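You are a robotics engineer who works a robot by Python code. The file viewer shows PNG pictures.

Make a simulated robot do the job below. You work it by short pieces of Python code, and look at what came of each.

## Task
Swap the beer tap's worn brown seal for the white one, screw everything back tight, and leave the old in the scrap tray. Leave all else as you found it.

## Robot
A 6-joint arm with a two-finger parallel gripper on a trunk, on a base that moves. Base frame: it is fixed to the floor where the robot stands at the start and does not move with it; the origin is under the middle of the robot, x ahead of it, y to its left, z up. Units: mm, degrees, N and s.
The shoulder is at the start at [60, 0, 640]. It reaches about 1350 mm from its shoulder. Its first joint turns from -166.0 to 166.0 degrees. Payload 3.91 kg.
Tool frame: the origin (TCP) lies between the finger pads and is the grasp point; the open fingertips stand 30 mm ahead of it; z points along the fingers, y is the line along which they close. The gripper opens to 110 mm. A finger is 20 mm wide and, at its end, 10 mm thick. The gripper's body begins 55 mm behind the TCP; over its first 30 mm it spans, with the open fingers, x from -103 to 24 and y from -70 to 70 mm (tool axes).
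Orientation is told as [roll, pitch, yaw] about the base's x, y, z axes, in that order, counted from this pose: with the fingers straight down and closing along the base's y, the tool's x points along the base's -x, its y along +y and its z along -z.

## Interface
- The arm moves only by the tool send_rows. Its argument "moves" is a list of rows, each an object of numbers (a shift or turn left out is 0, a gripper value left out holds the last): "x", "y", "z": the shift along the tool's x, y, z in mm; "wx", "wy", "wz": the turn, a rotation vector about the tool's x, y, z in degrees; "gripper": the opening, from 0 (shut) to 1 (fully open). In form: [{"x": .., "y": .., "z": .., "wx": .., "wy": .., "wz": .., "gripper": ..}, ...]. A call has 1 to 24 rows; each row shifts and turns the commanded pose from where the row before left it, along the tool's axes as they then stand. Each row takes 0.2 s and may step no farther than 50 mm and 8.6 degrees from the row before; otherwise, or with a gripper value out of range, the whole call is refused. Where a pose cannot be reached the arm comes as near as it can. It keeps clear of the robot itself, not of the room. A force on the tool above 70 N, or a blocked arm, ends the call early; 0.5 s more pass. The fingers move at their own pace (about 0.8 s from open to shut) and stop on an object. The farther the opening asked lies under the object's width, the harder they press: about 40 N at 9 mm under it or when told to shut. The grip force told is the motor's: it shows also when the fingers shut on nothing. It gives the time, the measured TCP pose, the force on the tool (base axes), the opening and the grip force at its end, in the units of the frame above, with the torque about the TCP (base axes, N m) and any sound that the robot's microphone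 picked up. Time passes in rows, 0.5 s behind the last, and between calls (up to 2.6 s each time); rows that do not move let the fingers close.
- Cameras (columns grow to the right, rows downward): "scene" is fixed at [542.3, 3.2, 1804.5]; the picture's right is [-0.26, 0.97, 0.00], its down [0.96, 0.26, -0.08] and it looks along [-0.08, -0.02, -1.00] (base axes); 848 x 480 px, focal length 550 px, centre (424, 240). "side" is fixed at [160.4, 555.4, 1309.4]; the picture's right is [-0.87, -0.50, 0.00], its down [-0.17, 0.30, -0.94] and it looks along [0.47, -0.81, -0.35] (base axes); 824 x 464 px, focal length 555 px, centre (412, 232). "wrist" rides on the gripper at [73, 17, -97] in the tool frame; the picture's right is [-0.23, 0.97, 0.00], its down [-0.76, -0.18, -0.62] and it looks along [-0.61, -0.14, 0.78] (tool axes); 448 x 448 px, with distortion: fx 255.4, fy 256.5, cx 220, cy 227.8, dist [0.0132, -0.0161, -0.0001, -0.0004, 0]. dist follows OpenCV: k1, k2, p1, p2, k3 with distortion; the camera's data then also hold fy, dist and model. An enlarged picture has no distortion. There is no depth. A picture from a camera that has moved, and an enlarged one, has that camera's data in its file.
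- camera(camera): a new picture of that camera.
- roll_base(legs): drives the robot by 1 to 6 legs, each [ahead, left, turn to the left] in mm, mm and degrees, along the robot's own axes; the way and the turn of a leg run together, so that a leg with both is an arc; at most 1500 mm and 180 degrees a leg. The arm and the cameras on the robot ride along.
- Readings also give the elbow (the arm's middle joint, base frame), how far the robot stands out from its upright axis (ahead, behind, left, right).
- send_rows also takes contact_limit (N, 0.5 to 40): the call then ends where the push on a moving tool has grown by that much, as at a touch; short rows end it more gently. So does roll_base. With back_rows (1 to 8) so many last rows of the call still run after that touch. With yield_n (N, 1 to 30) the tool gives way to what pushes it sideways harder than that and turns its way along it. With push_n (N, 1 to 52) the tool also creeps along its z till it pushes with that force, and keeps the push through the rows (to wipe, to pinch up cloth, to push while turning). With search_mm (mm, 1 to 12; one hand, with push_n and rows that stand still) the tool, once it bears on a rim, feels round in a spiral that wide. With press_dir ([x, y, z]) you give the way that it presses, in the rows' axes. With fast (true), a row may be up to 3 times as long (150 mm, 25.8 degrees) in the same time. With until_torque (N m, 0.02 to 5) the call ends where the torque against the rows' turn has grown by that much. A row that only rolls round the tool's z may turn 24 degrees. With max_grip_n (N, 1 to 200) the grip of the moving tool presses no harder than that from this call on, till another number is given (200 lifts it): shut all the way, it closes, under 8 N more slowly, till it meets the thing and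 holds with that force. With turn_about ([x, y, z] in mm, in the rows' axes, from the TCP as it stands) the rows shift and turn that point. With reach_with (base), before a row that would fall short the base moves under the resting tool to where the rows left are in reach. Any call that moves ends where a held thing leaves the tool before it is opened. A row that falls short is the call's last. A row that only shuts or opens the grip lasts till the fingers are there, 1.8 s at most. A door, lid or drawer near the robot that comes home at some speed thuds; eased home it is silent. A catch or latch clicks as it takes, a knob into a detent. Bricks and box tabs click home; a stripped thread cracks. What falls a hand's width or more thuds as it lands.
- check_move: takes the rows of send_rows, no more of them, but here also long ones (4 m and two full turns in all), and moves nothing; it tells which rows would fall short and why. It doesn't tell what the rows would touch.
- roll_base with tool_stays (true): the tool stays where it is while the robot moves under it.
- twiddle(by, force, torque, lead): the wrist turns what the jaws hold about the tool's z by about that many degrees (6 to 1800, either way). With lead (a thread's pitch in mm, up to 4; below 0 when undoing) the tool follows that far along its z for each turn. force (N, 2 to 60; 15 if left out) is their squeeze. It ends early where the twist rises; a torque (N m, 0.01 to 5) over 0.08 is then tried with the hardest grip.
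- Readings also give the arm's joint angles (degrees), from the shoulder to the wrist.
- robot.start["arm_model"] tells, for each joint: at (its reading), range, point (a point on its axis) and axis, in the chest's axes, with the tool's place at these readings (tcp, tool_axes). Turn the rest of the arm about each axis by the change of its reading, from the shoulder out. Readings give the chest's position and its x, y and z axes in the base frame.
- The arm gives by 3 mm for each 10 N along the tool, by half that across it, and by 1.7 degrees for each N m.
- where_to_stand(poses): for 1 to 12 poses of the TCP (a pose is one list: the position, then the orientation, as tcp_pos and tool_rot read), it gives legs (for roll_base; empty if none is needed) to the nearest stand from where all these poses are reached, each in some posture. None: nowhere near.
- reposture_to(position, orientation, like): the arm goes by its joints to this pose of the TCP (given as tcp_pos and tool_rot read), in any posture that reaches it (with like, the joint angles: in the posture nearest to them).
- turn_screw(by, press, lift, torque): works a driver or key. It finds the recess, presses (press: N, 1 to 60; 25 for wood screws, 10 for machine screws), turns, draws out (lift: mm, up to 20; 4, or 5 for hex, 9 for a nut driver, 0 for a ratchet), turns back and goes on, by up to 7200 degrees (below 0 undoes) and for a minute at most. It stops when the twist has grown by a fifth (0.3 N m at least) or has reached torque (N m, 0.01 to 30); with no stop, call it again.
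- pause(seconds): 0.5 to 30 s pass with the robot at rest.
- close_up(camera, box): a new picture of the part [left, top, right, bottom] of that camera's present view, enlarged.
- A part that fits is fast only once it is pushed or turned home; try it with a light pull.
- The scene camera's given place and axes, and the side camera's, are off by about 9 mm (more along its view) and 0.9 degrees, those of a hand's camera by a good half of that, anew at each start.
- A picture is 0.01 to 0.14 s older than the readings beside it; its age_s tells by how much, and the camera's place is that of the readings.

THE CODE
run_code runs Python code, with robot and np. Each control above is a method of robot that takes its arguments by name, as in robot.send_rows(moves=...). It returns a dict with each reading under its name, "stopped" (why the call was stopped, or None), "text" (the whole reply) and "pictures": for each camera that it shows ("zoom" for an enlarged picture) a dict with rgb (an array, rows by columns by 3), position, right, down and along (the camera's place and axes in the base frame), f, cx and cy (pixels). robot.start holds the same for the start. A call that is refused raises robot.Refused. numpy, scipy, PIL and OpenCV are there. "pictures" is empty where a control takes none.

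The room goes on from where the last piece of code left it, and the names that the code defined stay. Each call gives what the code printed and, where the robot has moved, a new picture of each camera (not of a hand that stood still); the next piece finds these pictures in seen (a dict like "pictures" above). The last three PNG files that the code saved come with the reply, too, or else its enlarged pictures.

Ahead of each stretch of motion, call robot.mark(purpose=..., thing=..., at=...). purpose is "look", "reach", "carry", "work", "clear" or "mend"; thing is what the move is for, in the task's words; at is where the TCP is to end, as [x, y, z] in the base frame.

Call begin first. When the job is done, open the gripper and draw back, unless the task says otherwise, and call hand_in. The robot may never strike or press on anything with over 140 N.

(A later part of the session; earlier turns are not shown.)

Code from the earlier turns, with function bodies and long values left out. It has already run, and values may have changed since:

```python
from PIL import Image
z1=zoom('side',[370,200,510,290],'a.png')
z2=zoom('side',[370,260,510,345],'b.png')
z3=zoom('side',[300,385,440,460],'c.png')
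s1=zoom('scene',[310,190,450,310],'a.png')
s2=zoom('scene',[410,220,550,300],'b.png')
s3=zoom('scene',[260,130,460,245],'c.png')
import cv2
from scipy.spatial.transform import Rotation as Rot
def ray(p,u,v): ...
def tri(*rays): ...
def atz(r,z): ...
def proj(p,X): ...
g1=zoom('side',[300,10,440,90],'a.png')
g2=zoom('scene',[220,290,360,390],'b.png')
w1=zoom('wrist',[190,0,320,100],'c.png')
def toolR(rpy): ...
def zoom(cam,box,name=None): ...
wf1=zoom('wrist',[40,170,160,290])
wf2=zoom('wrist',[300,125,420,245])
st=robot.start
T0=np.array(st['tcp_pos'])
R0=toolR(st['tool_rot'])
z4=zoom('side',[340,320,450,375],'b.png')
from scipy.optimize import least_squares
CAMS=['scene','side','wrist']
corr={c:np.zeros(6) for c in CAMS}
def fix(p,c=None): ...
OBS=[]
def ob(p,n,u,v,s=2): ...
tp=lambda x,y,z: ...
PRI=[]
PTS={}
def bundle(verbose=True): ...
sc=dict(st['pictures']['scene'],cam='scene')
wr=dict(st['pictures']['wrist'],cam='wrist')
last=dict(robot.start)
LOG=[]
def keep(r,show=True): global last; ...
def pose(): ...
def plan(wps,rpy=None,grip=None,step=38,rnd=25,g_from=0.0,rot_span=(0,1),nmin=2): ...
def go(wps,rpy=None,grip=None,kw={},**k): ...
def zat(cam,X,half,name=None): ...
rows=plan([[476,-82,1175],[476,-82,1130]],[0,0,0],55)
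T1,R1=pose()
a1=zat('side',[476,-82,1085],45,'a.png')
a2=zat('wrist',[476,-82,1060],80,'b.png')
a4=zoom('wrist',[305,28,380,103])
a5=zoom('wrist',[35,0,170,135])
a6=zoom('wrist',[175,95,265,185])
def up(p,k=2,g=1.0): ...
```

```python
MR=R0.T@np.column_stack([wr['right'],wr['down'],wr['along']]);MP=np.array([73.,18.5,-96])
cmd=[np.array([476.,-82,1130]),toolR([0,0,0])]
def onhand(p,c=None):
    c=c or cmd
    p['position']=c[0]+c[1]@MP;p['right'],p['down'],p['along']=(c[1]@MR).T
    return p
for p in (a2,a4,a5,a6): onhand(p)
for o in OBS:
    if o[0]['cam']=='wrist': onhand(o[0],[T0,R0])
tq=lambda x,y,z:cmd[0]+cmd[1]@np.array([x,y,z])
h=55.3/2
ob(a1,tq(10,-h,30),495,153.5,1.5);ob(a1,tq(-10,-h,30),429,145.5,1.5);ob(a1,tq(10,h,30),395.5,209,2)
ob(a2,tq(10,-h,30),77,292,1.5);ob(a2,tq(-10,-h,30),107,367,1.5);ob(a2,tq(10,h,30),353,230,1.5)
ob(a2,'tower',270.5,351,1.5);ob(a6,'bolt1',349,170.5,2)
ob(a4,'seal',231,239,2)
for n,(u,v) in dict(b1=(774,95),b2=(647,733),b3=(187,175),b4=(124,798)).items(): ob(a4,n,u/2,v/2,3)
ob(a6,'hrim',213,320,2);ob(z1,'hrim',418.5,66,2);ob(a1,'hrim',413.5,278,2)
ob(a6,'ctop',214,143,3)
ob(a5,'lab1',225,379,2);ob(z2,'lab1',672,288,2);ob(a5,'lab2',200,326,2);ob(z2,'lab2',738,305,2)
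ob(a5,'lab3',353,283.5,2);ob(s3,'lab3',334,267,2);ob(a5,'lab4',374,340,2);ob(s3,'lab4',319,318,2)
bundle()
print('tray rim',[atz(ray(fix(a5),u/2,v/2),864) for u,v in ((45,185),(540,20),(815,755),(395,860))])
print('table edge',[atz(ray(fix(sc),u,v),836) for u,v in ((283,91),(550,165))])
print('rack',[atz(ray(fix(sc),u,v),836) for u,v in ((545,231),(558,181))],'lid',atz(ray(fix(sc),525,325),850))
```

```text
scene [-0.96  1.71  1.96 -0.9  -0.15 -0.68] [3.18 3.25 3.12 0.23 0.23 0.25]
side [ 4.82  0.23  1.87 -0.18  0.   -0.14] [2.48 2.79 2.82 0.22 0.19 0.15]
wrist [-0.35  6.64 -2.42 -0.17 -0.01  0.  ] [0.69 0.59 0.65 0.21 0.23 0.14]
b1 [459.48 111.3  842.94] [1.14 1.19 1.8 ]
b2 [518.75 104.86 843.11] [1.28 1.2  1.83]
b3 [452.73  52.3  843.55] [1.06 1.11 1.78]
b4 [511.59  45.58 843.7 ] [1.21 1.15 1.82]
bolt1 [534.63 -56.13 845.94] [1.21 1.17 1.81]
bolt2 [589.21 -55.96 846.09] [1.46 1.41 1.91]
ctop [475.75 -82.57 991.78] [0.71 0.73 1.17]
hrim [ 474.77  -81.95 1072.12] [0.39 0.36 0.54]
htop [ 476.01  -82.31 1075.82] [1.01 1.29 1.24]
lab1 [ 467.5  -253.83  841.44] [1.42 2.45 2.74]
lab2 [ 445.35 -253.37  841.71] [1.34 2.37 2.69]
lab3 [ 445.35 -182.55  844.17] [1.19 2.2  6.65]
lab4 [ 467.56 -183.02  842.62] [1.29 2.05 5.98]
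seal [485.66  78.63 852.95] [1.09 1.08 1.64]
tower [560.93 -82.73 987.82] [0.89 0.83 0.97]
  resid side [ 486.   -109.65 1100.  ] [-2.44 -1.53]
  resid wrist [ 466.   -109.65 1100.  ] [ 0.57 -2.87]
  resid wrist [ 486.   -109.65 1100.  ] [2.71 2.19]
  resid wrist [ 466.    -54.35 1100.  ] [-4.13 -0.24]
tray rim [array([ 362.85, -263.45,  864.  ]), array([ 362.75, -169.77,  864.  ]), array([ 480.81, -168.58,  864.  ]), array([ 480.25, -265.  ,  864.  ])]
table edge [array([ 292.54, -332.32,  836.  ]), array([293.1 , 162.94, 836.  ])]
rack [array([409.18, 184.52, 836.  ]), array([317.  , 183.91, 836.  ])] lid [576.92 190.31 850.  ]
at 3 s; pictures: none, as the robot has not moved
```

```python
OBS0=list(OBS)
for dlt in (0.5,0.9,0.7):
    OBS[:]=[]
    for p,n,u,v,s in OBS0:
        if not isinstance(n,str):
            yc=-82 if n[2]<1150 else T0[1]
            n=n+np.array([0,np.sign(n[1]-yc)*dlt,0])
        OBS.append((p,n,u,v,s))
    print('-----',dlt);bundle()
```

```text
----- 0.5
scene [-0.43  2.22  0.63 -0.84 -0.15 -0.65] [3.17 3.26 3.09 0.23 0.22 0.25]
side [ 3.82  0.82  2.26 -0.13  0.09 -0.17] [2.4  2.76 2.79 0.21 0.19 0.15]
wrist [-0.44  6.89 -3.81 -0.18 -0.    0.01] [0.68 0.59 0.63 0.21 0.23 0.14]
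b1 [458.96 111.67 843.73] [1.12 1.18 1.78]
b2 [518.23 105.17 843.88] [1.27 1.2  1.81]
b3 [452.22  52.63 844.25] [1.05 1.11 1.76]
b4 [511.09  45.86 844.39] [1.2  1.14 1.8 ]
bolt1 [534.14 -55.99 846.51] [1.2  1.17 1.79]
bolt2 [588.61 -55.85 846.65] [1.44 1.4  1.89]
ctop [475.4  -82.48 992.05] [0.71 0.72 1.16]
hrim [ 474.63  -81.97 1072.22] [0.38 0.36 0.54]
htop [ 475.66  -82.05 1076.04] [1.   1.28 1.24]
lab1 [ 467.07 -254.07  841.85] [1.41 2.44 2.72]
lab2 [ 444.9  -253.58  842.15] [1.32 2.36 2.66]
lab3 [ 444.74 -182.32  845.59] [1.18 2.18 6.6 ]
lab4 [ 466.95 -182.81  843.97] [1.27 2.04 5.94]
seal [485.16  78.97 853.66] [1.07 1.08 1.62]
tower [560.5  -82.56 988.25] [0.87 0.82 0.95]
  resid wrist [ 466.   -110.15 1100.  ] [-0.04 -2.33]
  resid wrist [ 466.    -53.85 1100.  ] [-2.47 -0.17]
----- 0.9
scene [ 0.05  2.66 -0.53 -0.79 -0.16 -0.63] [3.16 3.27 3.09 0.23 0.22 0.24]
side [ 2.88  1.32  2.54 -0.09  0.17 -0.19] [2.35 2.74 2.78 0.21 0.18 0.15]
wrist [-0.47  7.1  -4.99 -0.19 -0.    0.02] [0.68 0.59 0.61 0.21 0.23 0.14]
b1 [458.56 112.   844.36] [1.11 1.17 1.77]
b2 [517.83 105.44 844.49] [1.26 1.19 1.8 ]
b3 [451.82  52.92 844.81] [1.04 1.1  1.75]
b4 [510.7   46.1  844.93] [1.19 1.14 1.8 ]
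bolt1 [533.76 -55.87 846.96] [1.19 1.17 1.78]
bolt2 [588.13 -55.78 847.08] [1.43 1.4  1.88]
ctop [475.12 -82.4  992.26] [0.7  0.72 1.16]
hrim [ 474.52  -81.98 1072.29] [0.38 0.35 0.54]
htop [ 475.37  -81.82 1076.22] [0.99 1.28 1.23]
lab1 [ 466.69 -254.3   842.17] [1.4  2.43 2.71]
lab2 [ 444.5  -253.78  842.48] [1.3  2.35 2.65]
lab3 [ 444.22 -182.15  846.72] [1.16 2.18 6.57]
lab4 [ 466.44 -182.65  845.05] [1.26 2.04 5.91]
seal [484.77  79.26 854.22] [1.07 1.07 1.61]
tower [560.17 -82.42 988.61] [0.86 0.82 0.93]
----- 0.7
scene [-0.2   2.43  0.06 -0.81 -0.16 -0.64] [3.16 3.26 3.09 0.23 0.22 0.24]
side [ 3.36  1.07  2.4  -0.11  0.13 -0.18] [2.37 2.75 2.78 0.21 0.18 0.15]
wrist [-0.46  6.99 -4.39 -0.18  0.    0.01] [0.68 0.59 0.62 0.21 0.23 0.14]
b1 [458.76 111.83 844.05] [1.12 1.18 1.77]
b2 [518.03 105.3  844.18] [1.26 1.19 1.8 ]
b3 [452.02  52.77 844.53] [1.04 1.11 1.76]
b4 [510.9   45.98 844.66] [1.19 1.14 1.8 ]
bolt1 [533.95 -55.93 846.74] [1.19 1.17 1.78]
bolt2 [588.37 -55.82 846.87] [1.44 1.4  1.88]
ctop [475.26 -82.44 992.15] [0.7  0.72 1.16]
hrim [ 474.58  -81.98 1072.25] [0.38 0.35 0.54]
htop [ 475.51  -81.93 1076.13] [0.99 1.28 1.23]
lab1 [ 466.88 -254.18  842.02] [1.4  2.43 2.71]
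lab2 [ 444.7  -253.68  842.32] [1.31 2.35 2.66]
lab3 [ 444.48 -182.24  846.16] [1.17 2.18 6.58]
lab4 [ 466.7  -182.73  844.51] [1.27 2.04 5.93]
seal [484.96  79.11 853.94] [1.07 1.07 1.61]
tower [560.34 -82.49 988.43] [0.87 0.82 0.94]
at 3 s; pictures: none, as the robot has not moved
```

```python
def pose(): return cmd[0].copy(),cmd[1].copy()
def adv(rows):
    for w in rows:
        cmd[0]=cmd[0]+cmd[1]@np.array([w.get(k,0) for k in 'xyz'],float)
        cmd[1]=cmd[1]@Rot.from_rotvec(np.radians([w.get(k,0) for k in ('wx','wy','wz')])).as_matrix()
def sync():
    cmd[0]=np.array(last['tcp_pos'],float);cmd[1]=toolR(last['tool_rot'])
def rpy_of(R): return Rot.from_matrix(R@np.diag([-1.,1,-1])).as_euler('xyz',degrees=True)
def send(rows,**kw):
    for i in range(0,len(rows),24):
        r=keep(robot.send_rows(moves=rows[i:i+24],**kw))
        if r['stopped']: print('STOPPED',r['stopped']);sync();break
        adv(rows[i:i+24])
    print('   cmd',cmd[0],rpy_of(cmd[1]))
    return r
def go(wps,rpy=None,grip=None,extra=[],kw={},**k):
    return send(plan(wps,rpy,grip,**k)+list(extra),**kw)
AX=np.array([474.8,-82.1])
go([[*AX,1056]],[0,0,0],42,step=25)
send([{'gripper':0},{},{},{}],max_grip_n=25)
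b1=zat('side',[*AX,1025],50,'a.png');b2=zat('wrist',[*AX,1040],80,'b.png')
```

```text
clock: 4.2 | tcp_pos: [472.2, -79.0, 1055.1] | tool_rot: [0.0, 0.2, -0.1] | force: [0.1, 0.4, -0.4] | moment: [0.01, -0.02, -0.02] | opening: 42.2 | gripper_force: 0.1 | joint angles: [11.0, -17.0, 0.0, 107.5, 0.0, 89.7, -11.0] | joints allow a turn about the tool's z of: [180.0, -160.0]
   cmd [ 474.8  -82.1 1056. ] [0. 0. 0.]
clock: 5.7 | tcp_pos: [471.1, -80.4, 1056.5] | tool_rot: [0.1, 0.1, -0.1] | force: [-3.4, -3.1, 0.3] | mean force: [-0.51, -2.26, 0.1] | moment: [0.01, -0.02, 0.03] | opening: 28.6 | gripper_force: 22.8 | joint angles: [11.1, -17.0, 0.0, 107.5, 0.2, 89.7, -11.1] | joints allow a turn about the tool's z of: [180.0, -160.0]
   cmd [ 474.8  -82.1 1056. ] [0. 0. 0.]
at 6 s; pictures: scene, wrist, side, a.png, b.png
```

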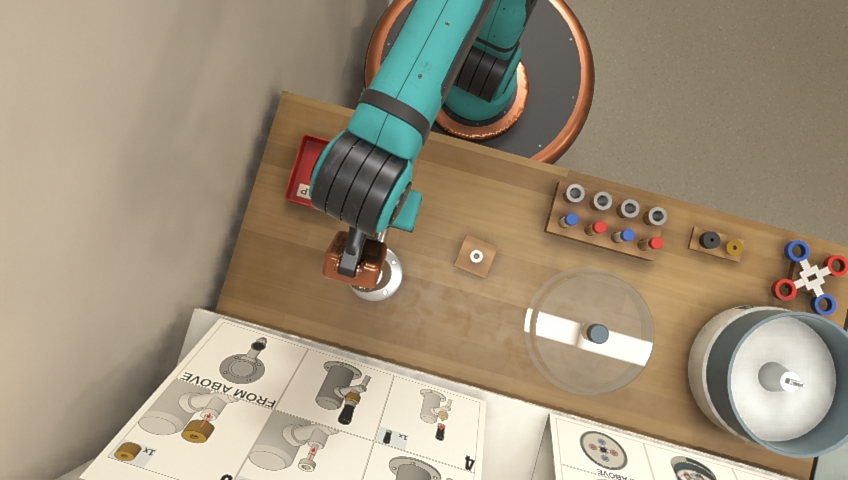

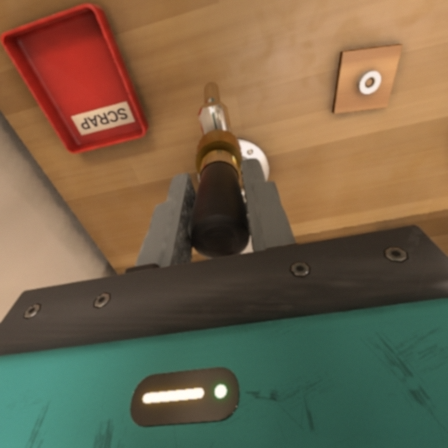

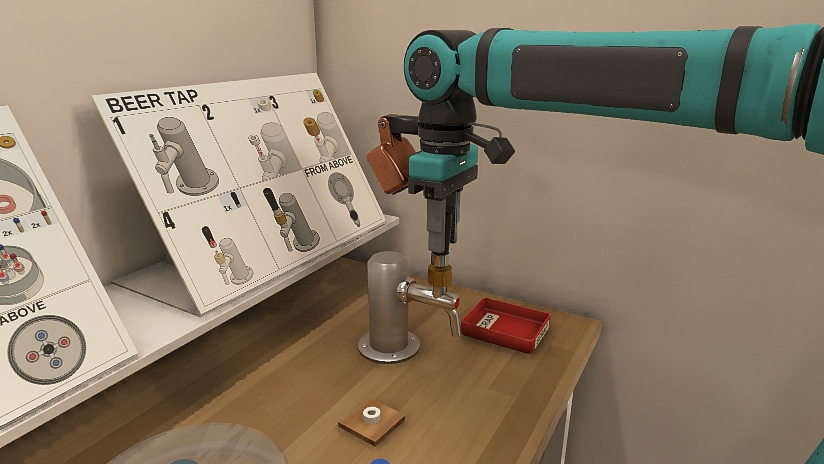

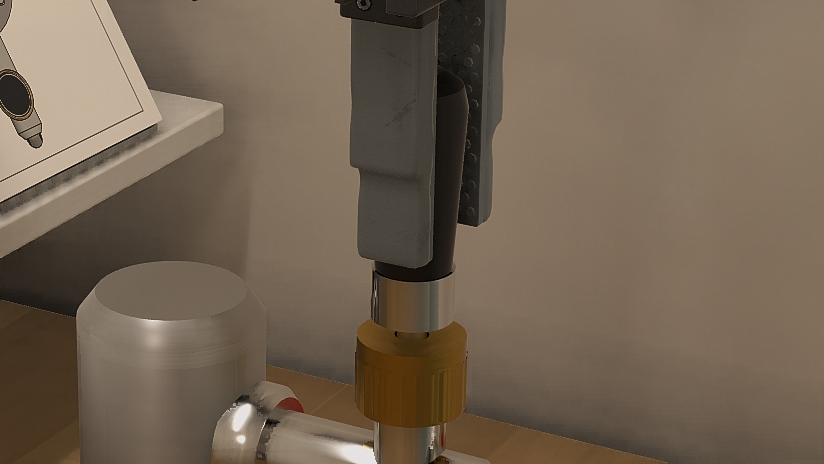

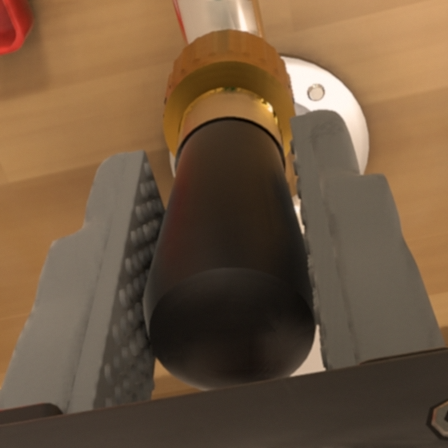

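```python
def circ(c,r,n=60): return [np.array(c)+r*np.array([np.cos(a),np.sin(a),0]) for a in np.linspace(0,2*np.pi,n)]
def draw(p,curves,k=2,g=1.4,name=None):
    im=np.ascontiguousarray(up(p,k,g));q=fix(p)
    for i,cv in enumerate(curves):
        pts=(np.array([proj(q,X) for X in cv])+.5)*k-.5
        cv2.polylines(im,[np.round(pts*16).astype(np.int32)],False,[(255,0,0),(0,255,0),(0,128,255)][i%3],1,cv2.LINE_AA,4)
    if name: Image.fromarray(im).save(name)
    return im
def fingers(op,c=None):
    c=c or cmd
    return [[c[0]+c[1]@np.array([x,sy*(op/2+.7),z]) for x,z in ((10,-30),(10,30),(-10,30),(-10,-30))] for sy in (-1,1)]
print('cam reading ->tcp',b2['position']-cmd[1]@MP)
onhand(b2)
cs=fingers(28.6)+[circ([*AX,992.1],16.6),circ([*AX,1072.2],13.5),circ(PTS['bolt1'],3)]
draw(b1,cs,name='a.png');draw(b2,cs,name='b.png')
AM=robot.start['arm_model']
def fk(r):
    q=np.array(r['joint angles']);T=np.eye(4)
    for a,at,pt,ax in zip(q,AM['at'],AM['point'],AM['axis']):
        M=np.eye(4);M[:3,:3]=Rot.from_rotvec(np.array(ax)*np.radians(a-at)).as_matrix();M[:3,3]=np.array(pt)-M[:3,:3]@np.array(pt);T=T@M
    X=T[:3,:3]@np.array(AM['tcp'])+T[:3,3]
    return np.array(r['chest position'])+np.array(r['chest axes']).T@X
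for r in [robot.start]+LOG: print(r['tcp_pos'],fk(r),r['robot x, y, heading'],r['chest position'],r['chest axes'][2])
```

```text
cam reading ->tcp [ 471.7  -81.7 1056.5]
[632.1, -151.7, 1258.5] [ 629.14 -150.05 1259.42] [-0.5, 2.9, 0.1] [62.6, -0.1, 638.9] [0.0032, -0.0006, 1.0]
[476.8, -81.0, 1131.0] [ 472.77  -80.81 1133.08] [-0.5, 2.9, 0.1] [61.3, -0.8, 639.8] [0.0016, -0.0001, 1.0]
[472.2, -79.0, 1055.1] [ 468.68  -80.04 1058.04] [-0.5, 2.9, 0.1] [61.3, -0.8, 639.8] [0.0016, -0.0001, 1.0]
[471.1, -80.4, 1056.5] [ 468.35  -80.37 1058.14] [-0.5, 2.9, 0.1] [61.1, -1.0, 639.8] [0.0013, -0.0004, 1.0]
at 6 s; pictures: a.png, b.png
```

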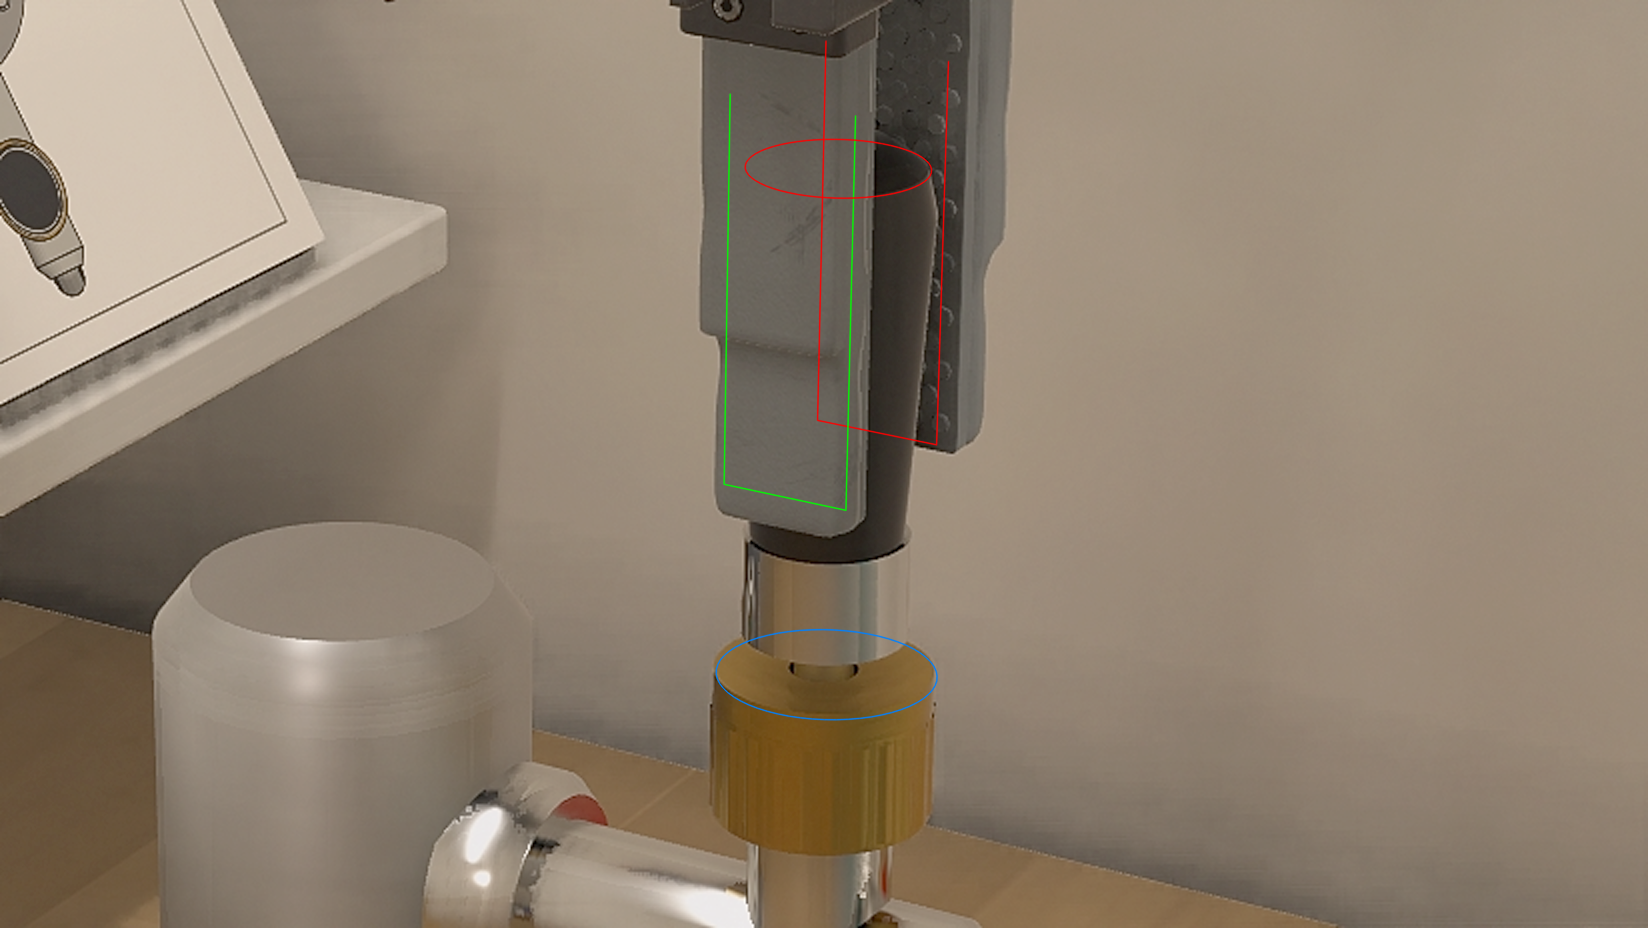

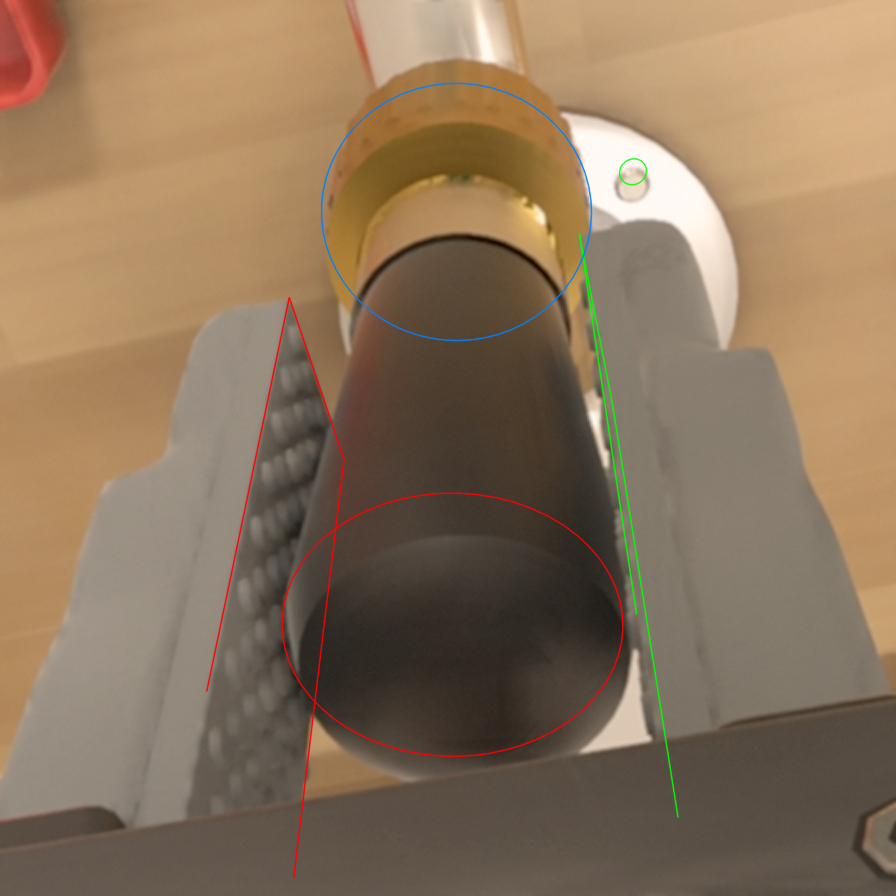

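```python
def rel(d=(0,0,0),wz=0,**k):
    v=cmd[1].T@np.array(d,float)
    return dict(x=float(v[0]),y=float(v[1]),z=float(v[2]),wz=float(wz),**k)
AX=np.array([475.0,-82.2])
cmd[0]=np.array([471.5,-81.8,1055.5])
robot.mark(purpose='reach',thing="beer tap's handle",at=[475,-82,1055.5])
send([{'gripper':37/110},rel([1.7,-.2,0]),rel([1.8,-.2,0]),{}])
print(fk(last))
b1=zat('side',[*AX,1025],50);b2=zat('wrist',[*AX,1040],80)
print('cam reading ->tcp',b2['position']-cmd[1]@MP)
onhand(b2)
cs=fingers(last['opening'])+[circ([*AX,992.1],16.6),circ([*AX,1072.2],13.1),circ(PTS['bolt1'],3)]
draw(b1,cs,name='a.png');draw(b2,cs,name='b.png')
```

```text
clock: 7.8 | tcp_pos: [476.7, -81.0, 1056.6] | tool_rot: [0.1, 0.2, -0.1] | force: [0.8, 0.1, 0.7] | moment: [-0.06, 0.0, 0.03] | opening: 36.5 | gripper_force: 0.1 | joint angles: [11.1, -16.5, 0.0, 107.0, 0.2, 89.7, -11.1] | joints allow a turn about the tool's z of: [180.0, -160.0]
   cmd [ 475.   -82.2 1055.5] [0. 0. 0.]
[ 473.65  -81.02 1059.15]
cam reading ->tcp [ 477.   -81.6 1057.6]
at 8 s; pictures: scene, wrist, side, a.png, b.png
```

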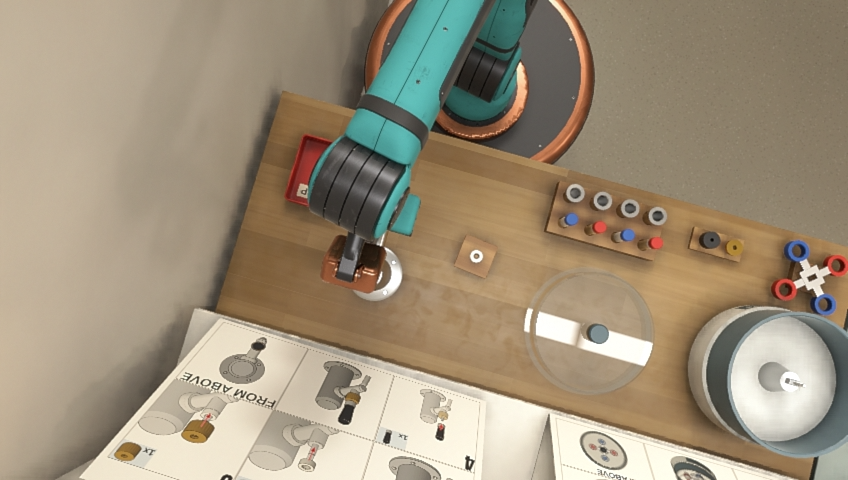

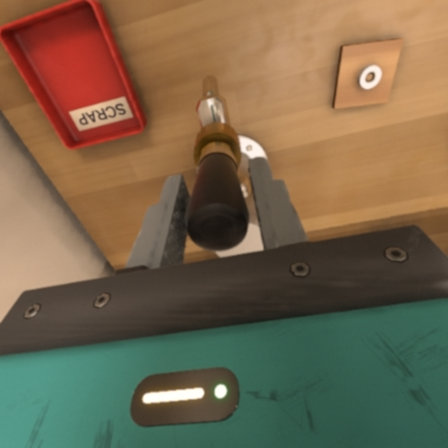

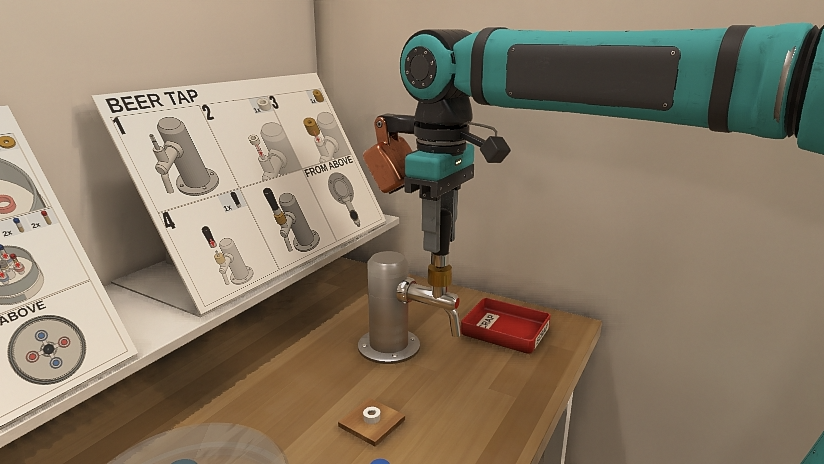

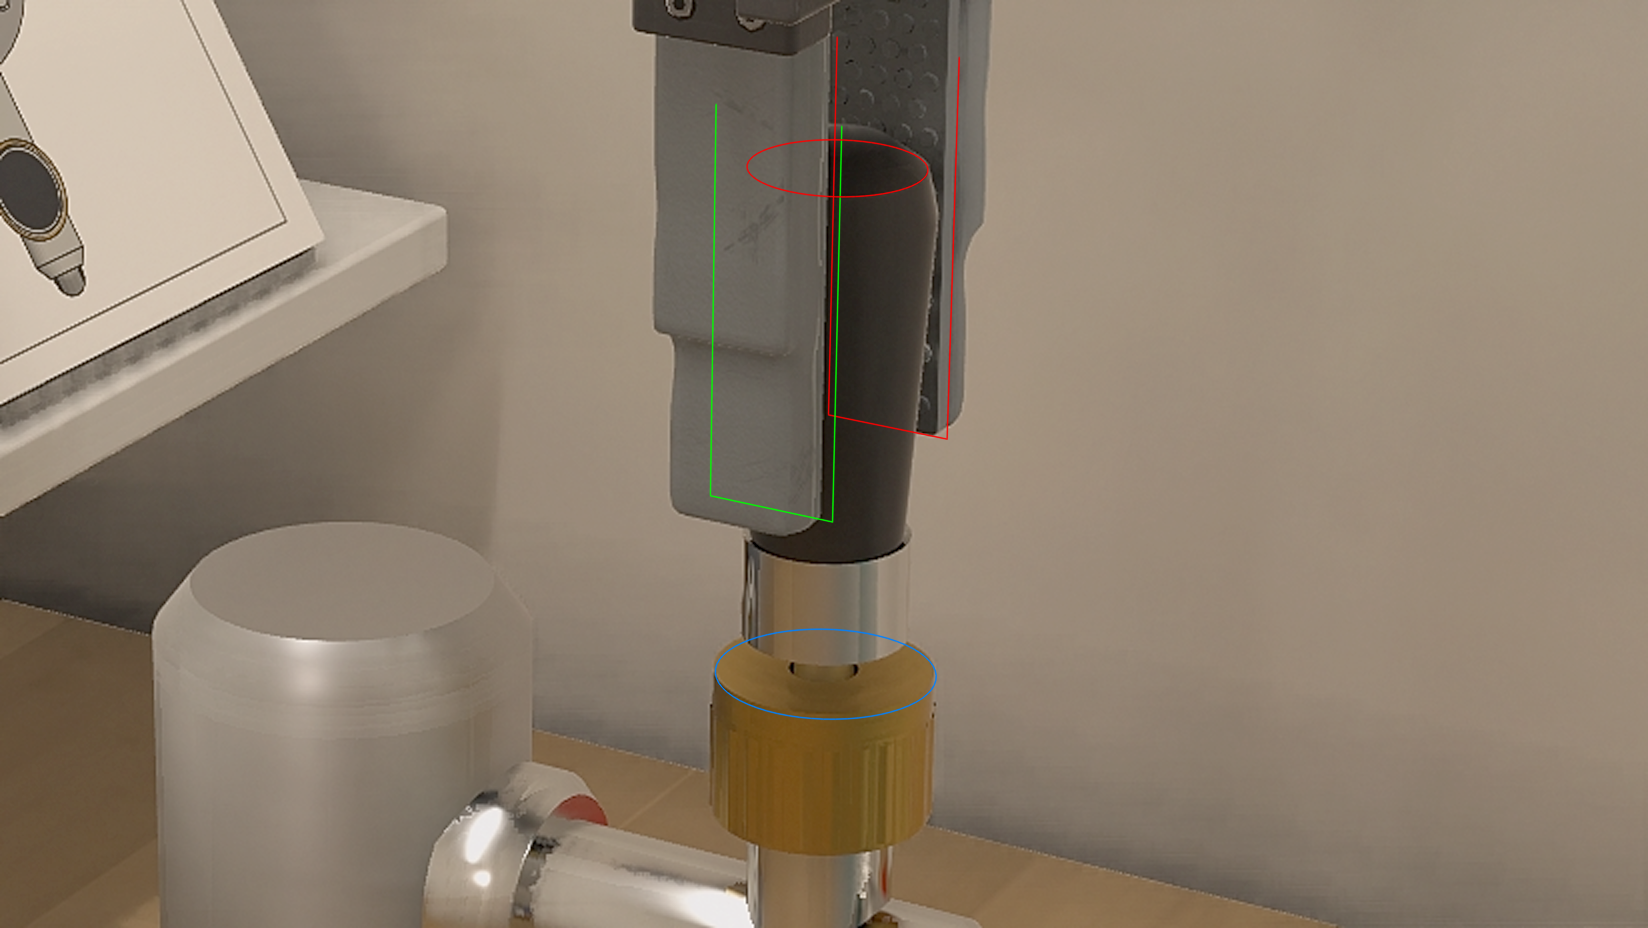

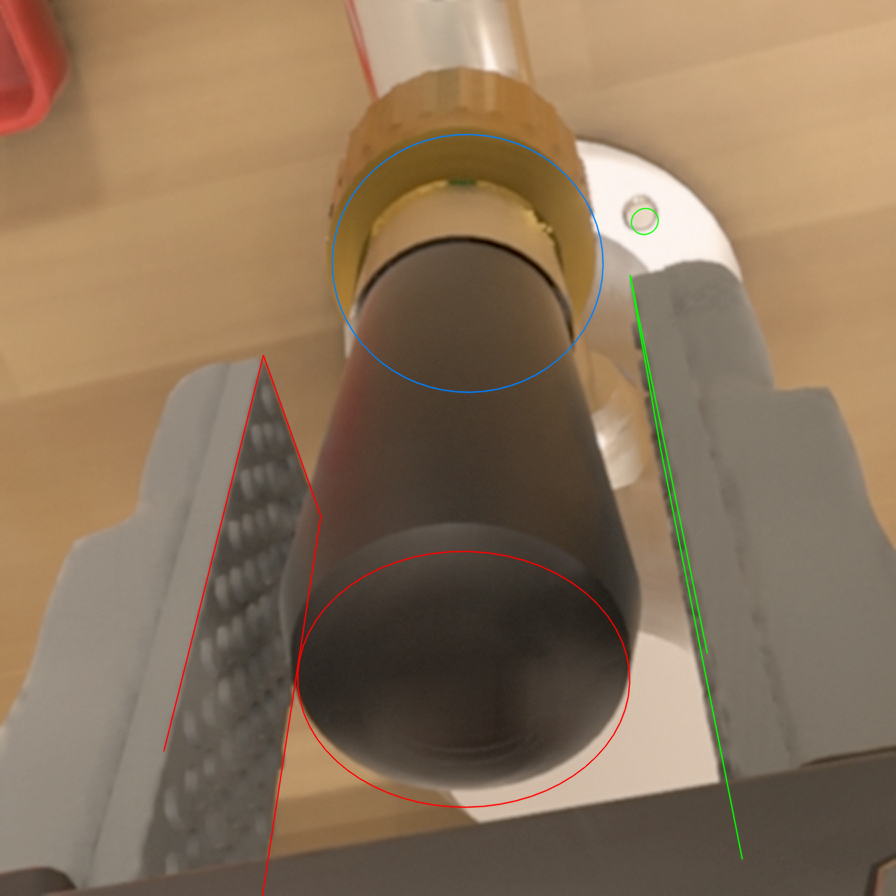

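```python
cmd[0]=np.array([476.8,-82.2,1056.3])
send([rel([-1.5,0,0]),{}])
print(fk(last))
def view(cs,Xs,Xw,hs=50,hw=80):
    global b1,b2
    b1=zat('side',Xs,hs);b2=zat('wrist',Xw,hw)
    print('cam reading ->tcp',b2['position']-cmd[1]@MP,'fk',fk(last)+[3.2,-1.2,-2.7])
    onhand(b2)
    cs=fingers(last['opening'])+cs
    draw(b1,cs,name='a.png');draw(b2,cs,name='b.png')
view([circ([*AX,992.1],16.6),circ([*AX,1072.2],13.1),circ(PTS['bolt1'],3)],[*AX,1025],[*AX,1040])
```

```text
clock: 8.2 | tcp_pos: [475.4, -80.4, 1056.5] | tool_rot: [0.1, 0.1, -0.1] | force: [0.2, 0.6, -0.2] | moment: [0.0, -0.02, 0.04] | opening: 36.5 | gripper_force: 0.1 | joint angles: [11.1, -16.6, 0.0, 107.1, 0.2, 89.7, -11.0] | joints allow a turn about the tool's z of: [180.0, -160.0]
   cmd [ 475.3  -82.2 1056.3] [0. 0. 0.]
[ 472.61  -80.83 1058.97]
cam reading ->tcp [ 475.3  -81.6 1057.8] fk [ 475.81  -82.03 1056.27]
at 8 s; pictures: scene, wrist, side, a.png, b.png
```

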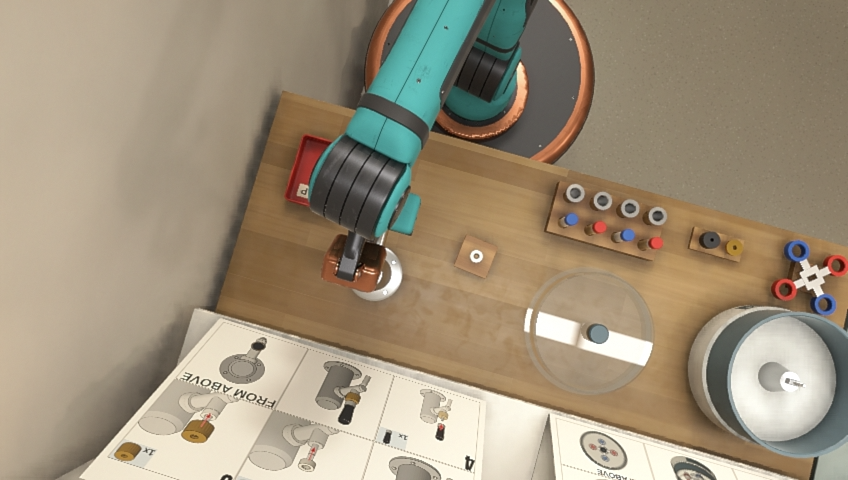

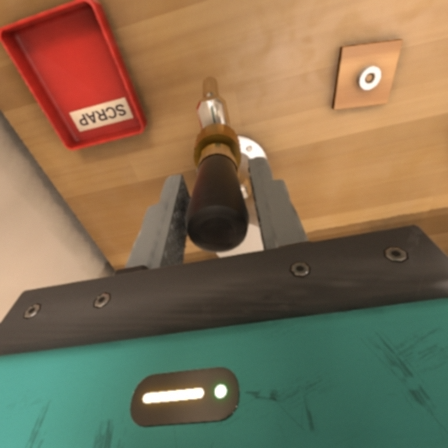

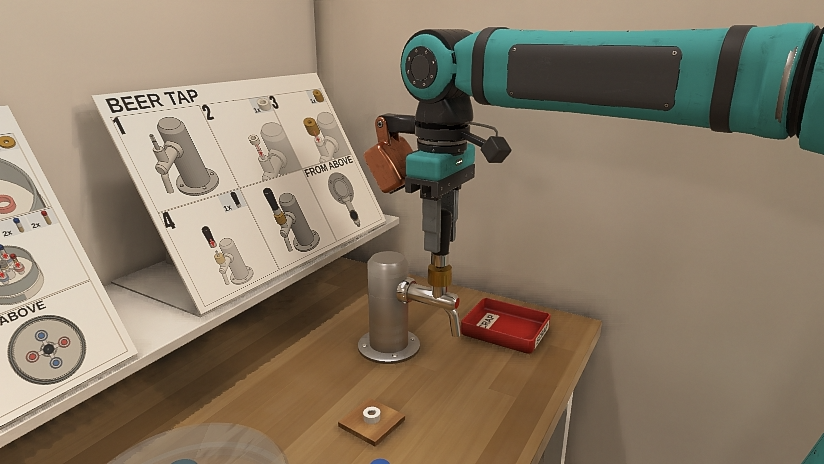

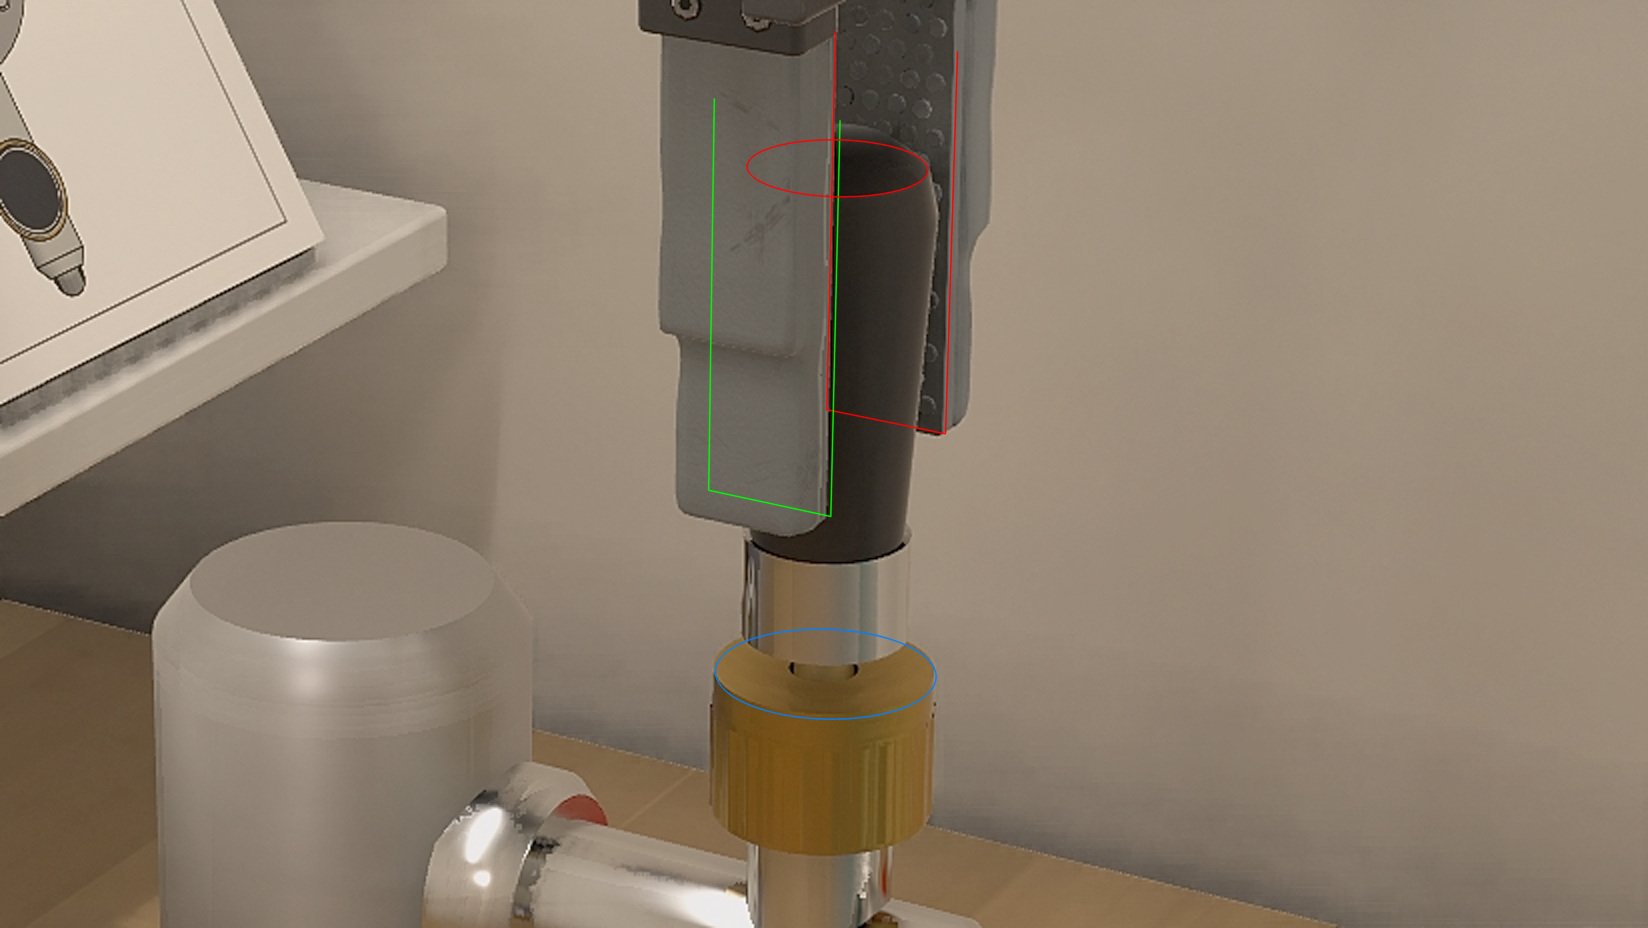

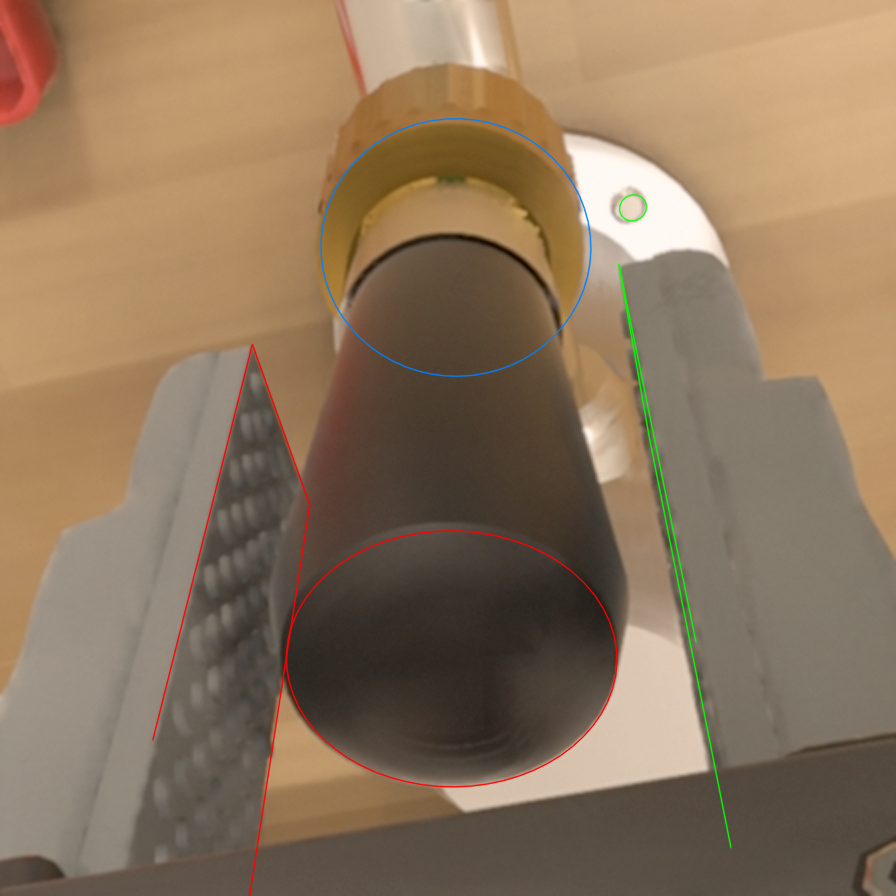

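```python
robot.mark(purpose='work',thing="beer tap's handle",at=[475,-82,1060])
send([{'gripper':0}],max_grip_n=200)
r=keep(robot.twiddle(by=-720,force=30,torque=1.0,lead=-1.5))
sync()
view([circ([*AX,992.1],16.6),circ([*AX,1072.2],13.1),circ(PTS['bolt1'],3)],[*AX,1025],[*AX,1040])
```

```text
clock: 8.8 | tcp_pos: [475.4, -80.7, 1056.5] | tool_rot: [-0.1, 0.1, -0.1] | force: [0.2, -0.2, -0.2] | mean force: [0.27, -0.41, 0.47] | moment: [0.16, 0.04, -0.01] | opening: 28.3 | gripper_force: 39.8 | joint angles: [11.0, -16.6, 0.0, 107.1, 0.0, 89.6, -11.0] | joints allow a turn about the tool's z of: [180.0, -160.0]
   cmd [ 475.3  -82.2 1056.3] [0. 0. 0.]
clock: 40.9 | tcp_pos: [474.3, -81.6, 1060.4] | tool_rot: [-0.3, 0.6, 1.2] | force: [0.3, 0.6, 0.8] | mean force: [-0.14, 0.47, -1.68] | moment: [-0.02, -0.04, 0.0] | opening: 44.5 | gripper_force: 0.1 | joint angles: [10.9, -16.5, 0.0, 106.6, -0.4, 90.3, -12.1] | fingers rolled: -720.0 | strokes: 6
cam reading ->tcp [ 474.17  -83.09 1060.04] fk [ 475.71  -82.73 1060.28]
at 41 s; pictures: scene, wrist, side, a.png, b.png
```

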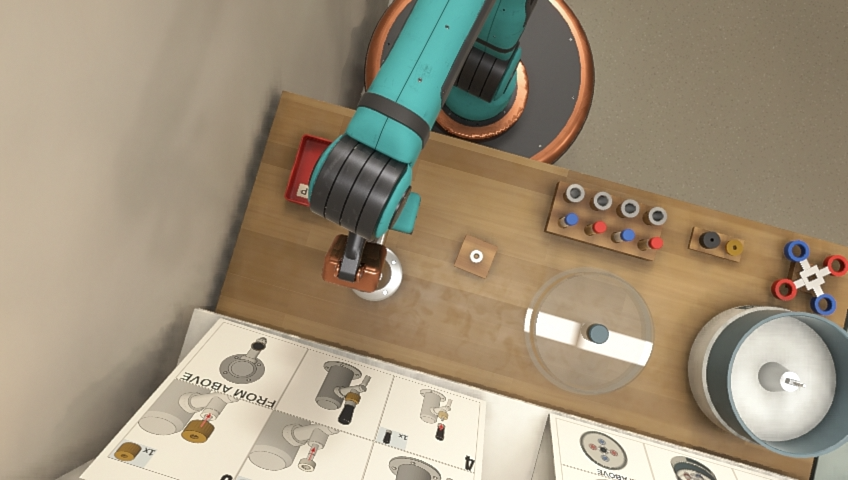

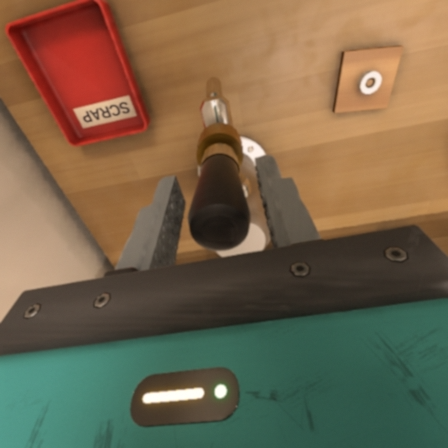

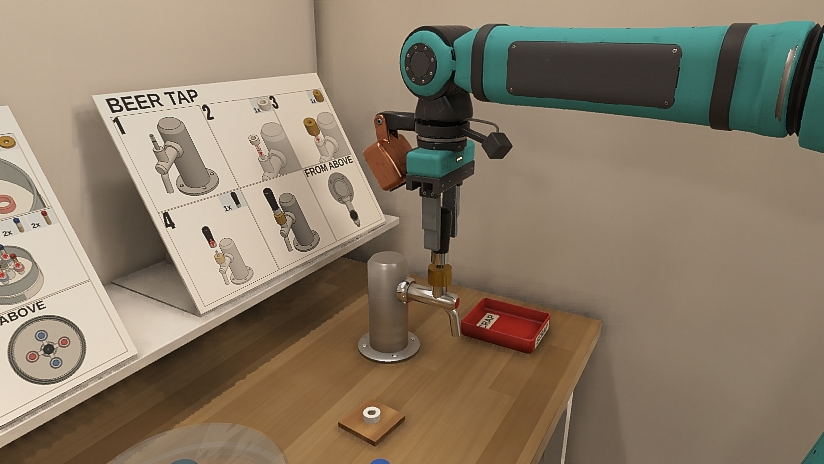

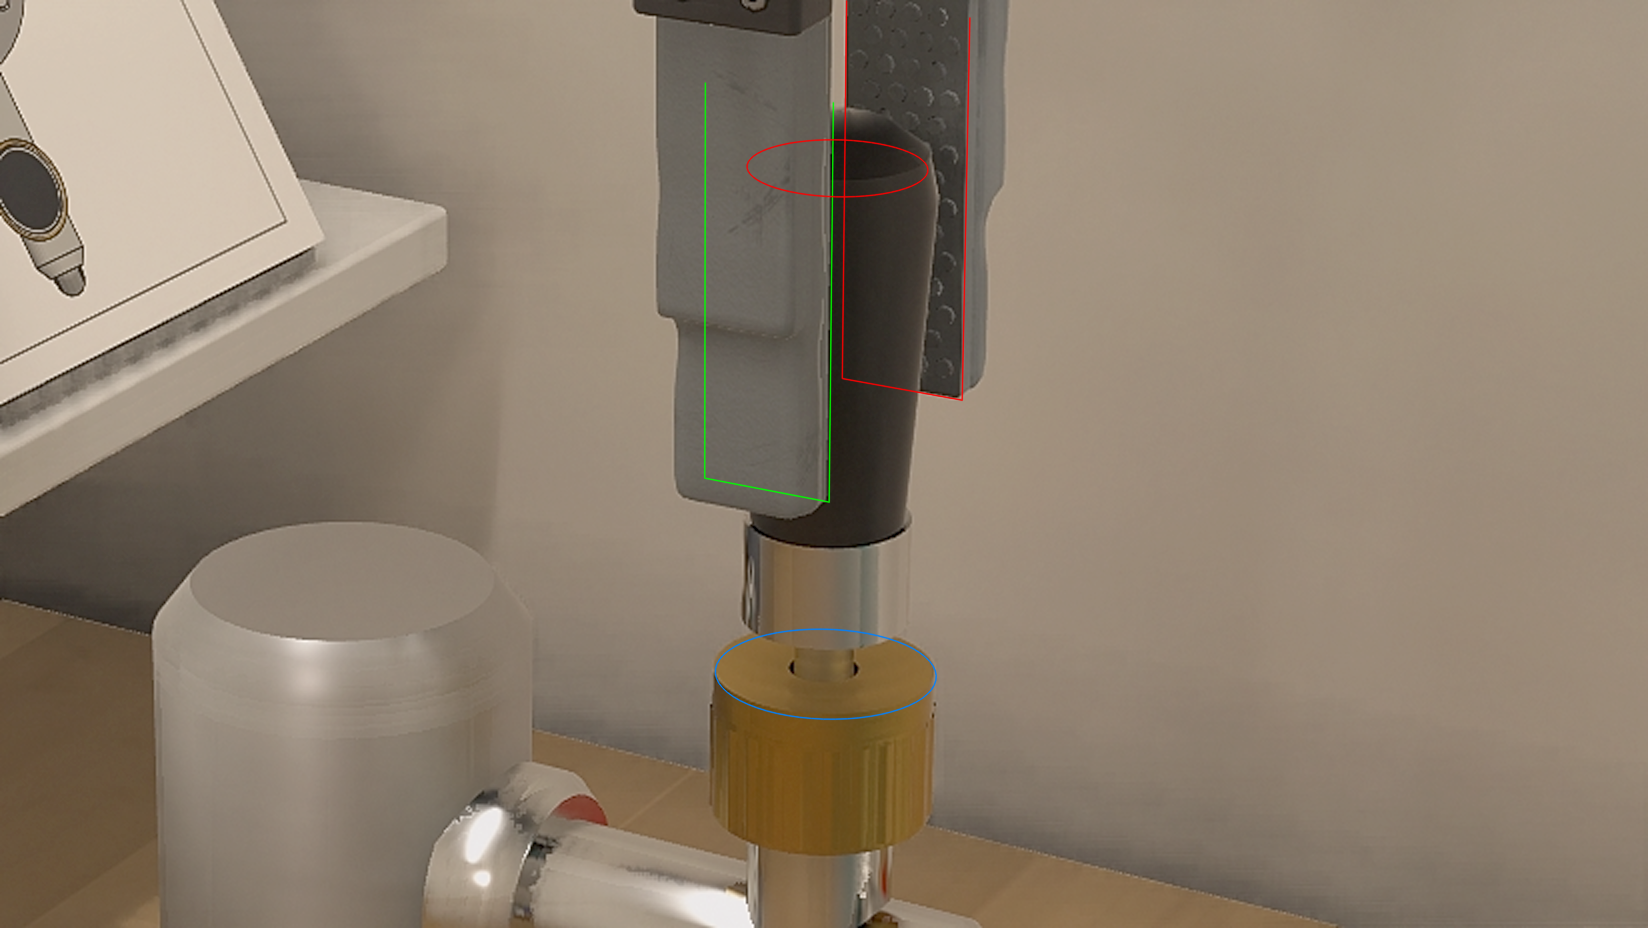

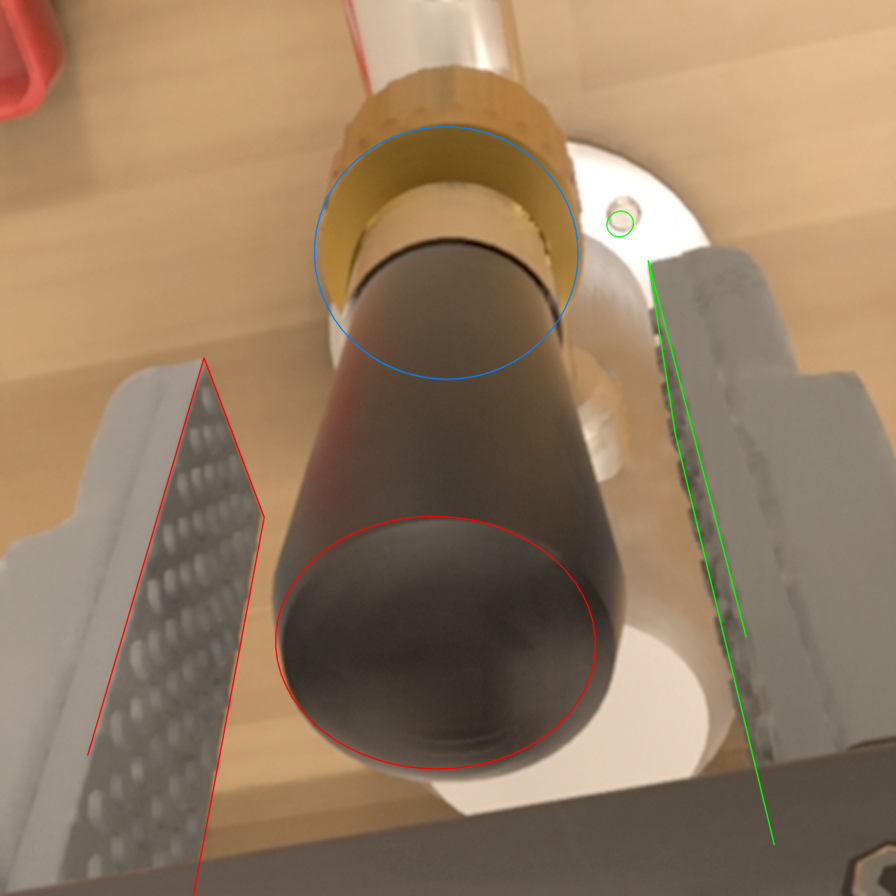

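```python
r=keep(robot.twiddle(by=-1440,force=25,torque=1.0,lead=-1.4))
sync()
view([circ([*AX,992.1],16.6),circ([*AX,1072.2],13.1),circ(PTS['bolt1'],3)],[*AX,1025],[*AX,1040])
```

```text
clock: 78.1 | tcp_pos: [476.8, -80.1, 1067.7] | tool_rot: [0.3, -0.3, 142.1] | force: [1.0, -0.9, 0.3] | moment: [0.02, 0.01, 0.01] | opening: 28.6 | gripper_force: 23.5 | joint angles: [10.9, -16.4, 0.0, 105.8, -0.2, 90.9, -153.0] | fingers rolled: -860.0 | strokes: 6 | stopped: it has come off its thread and is still held
cam reading ->tcp [ 477.66  -79.75 1068.79] fk [ 476.64  -82.13 1067.17]
at 78 s; pictures: scene, wrist, side, a.png, b.png
```

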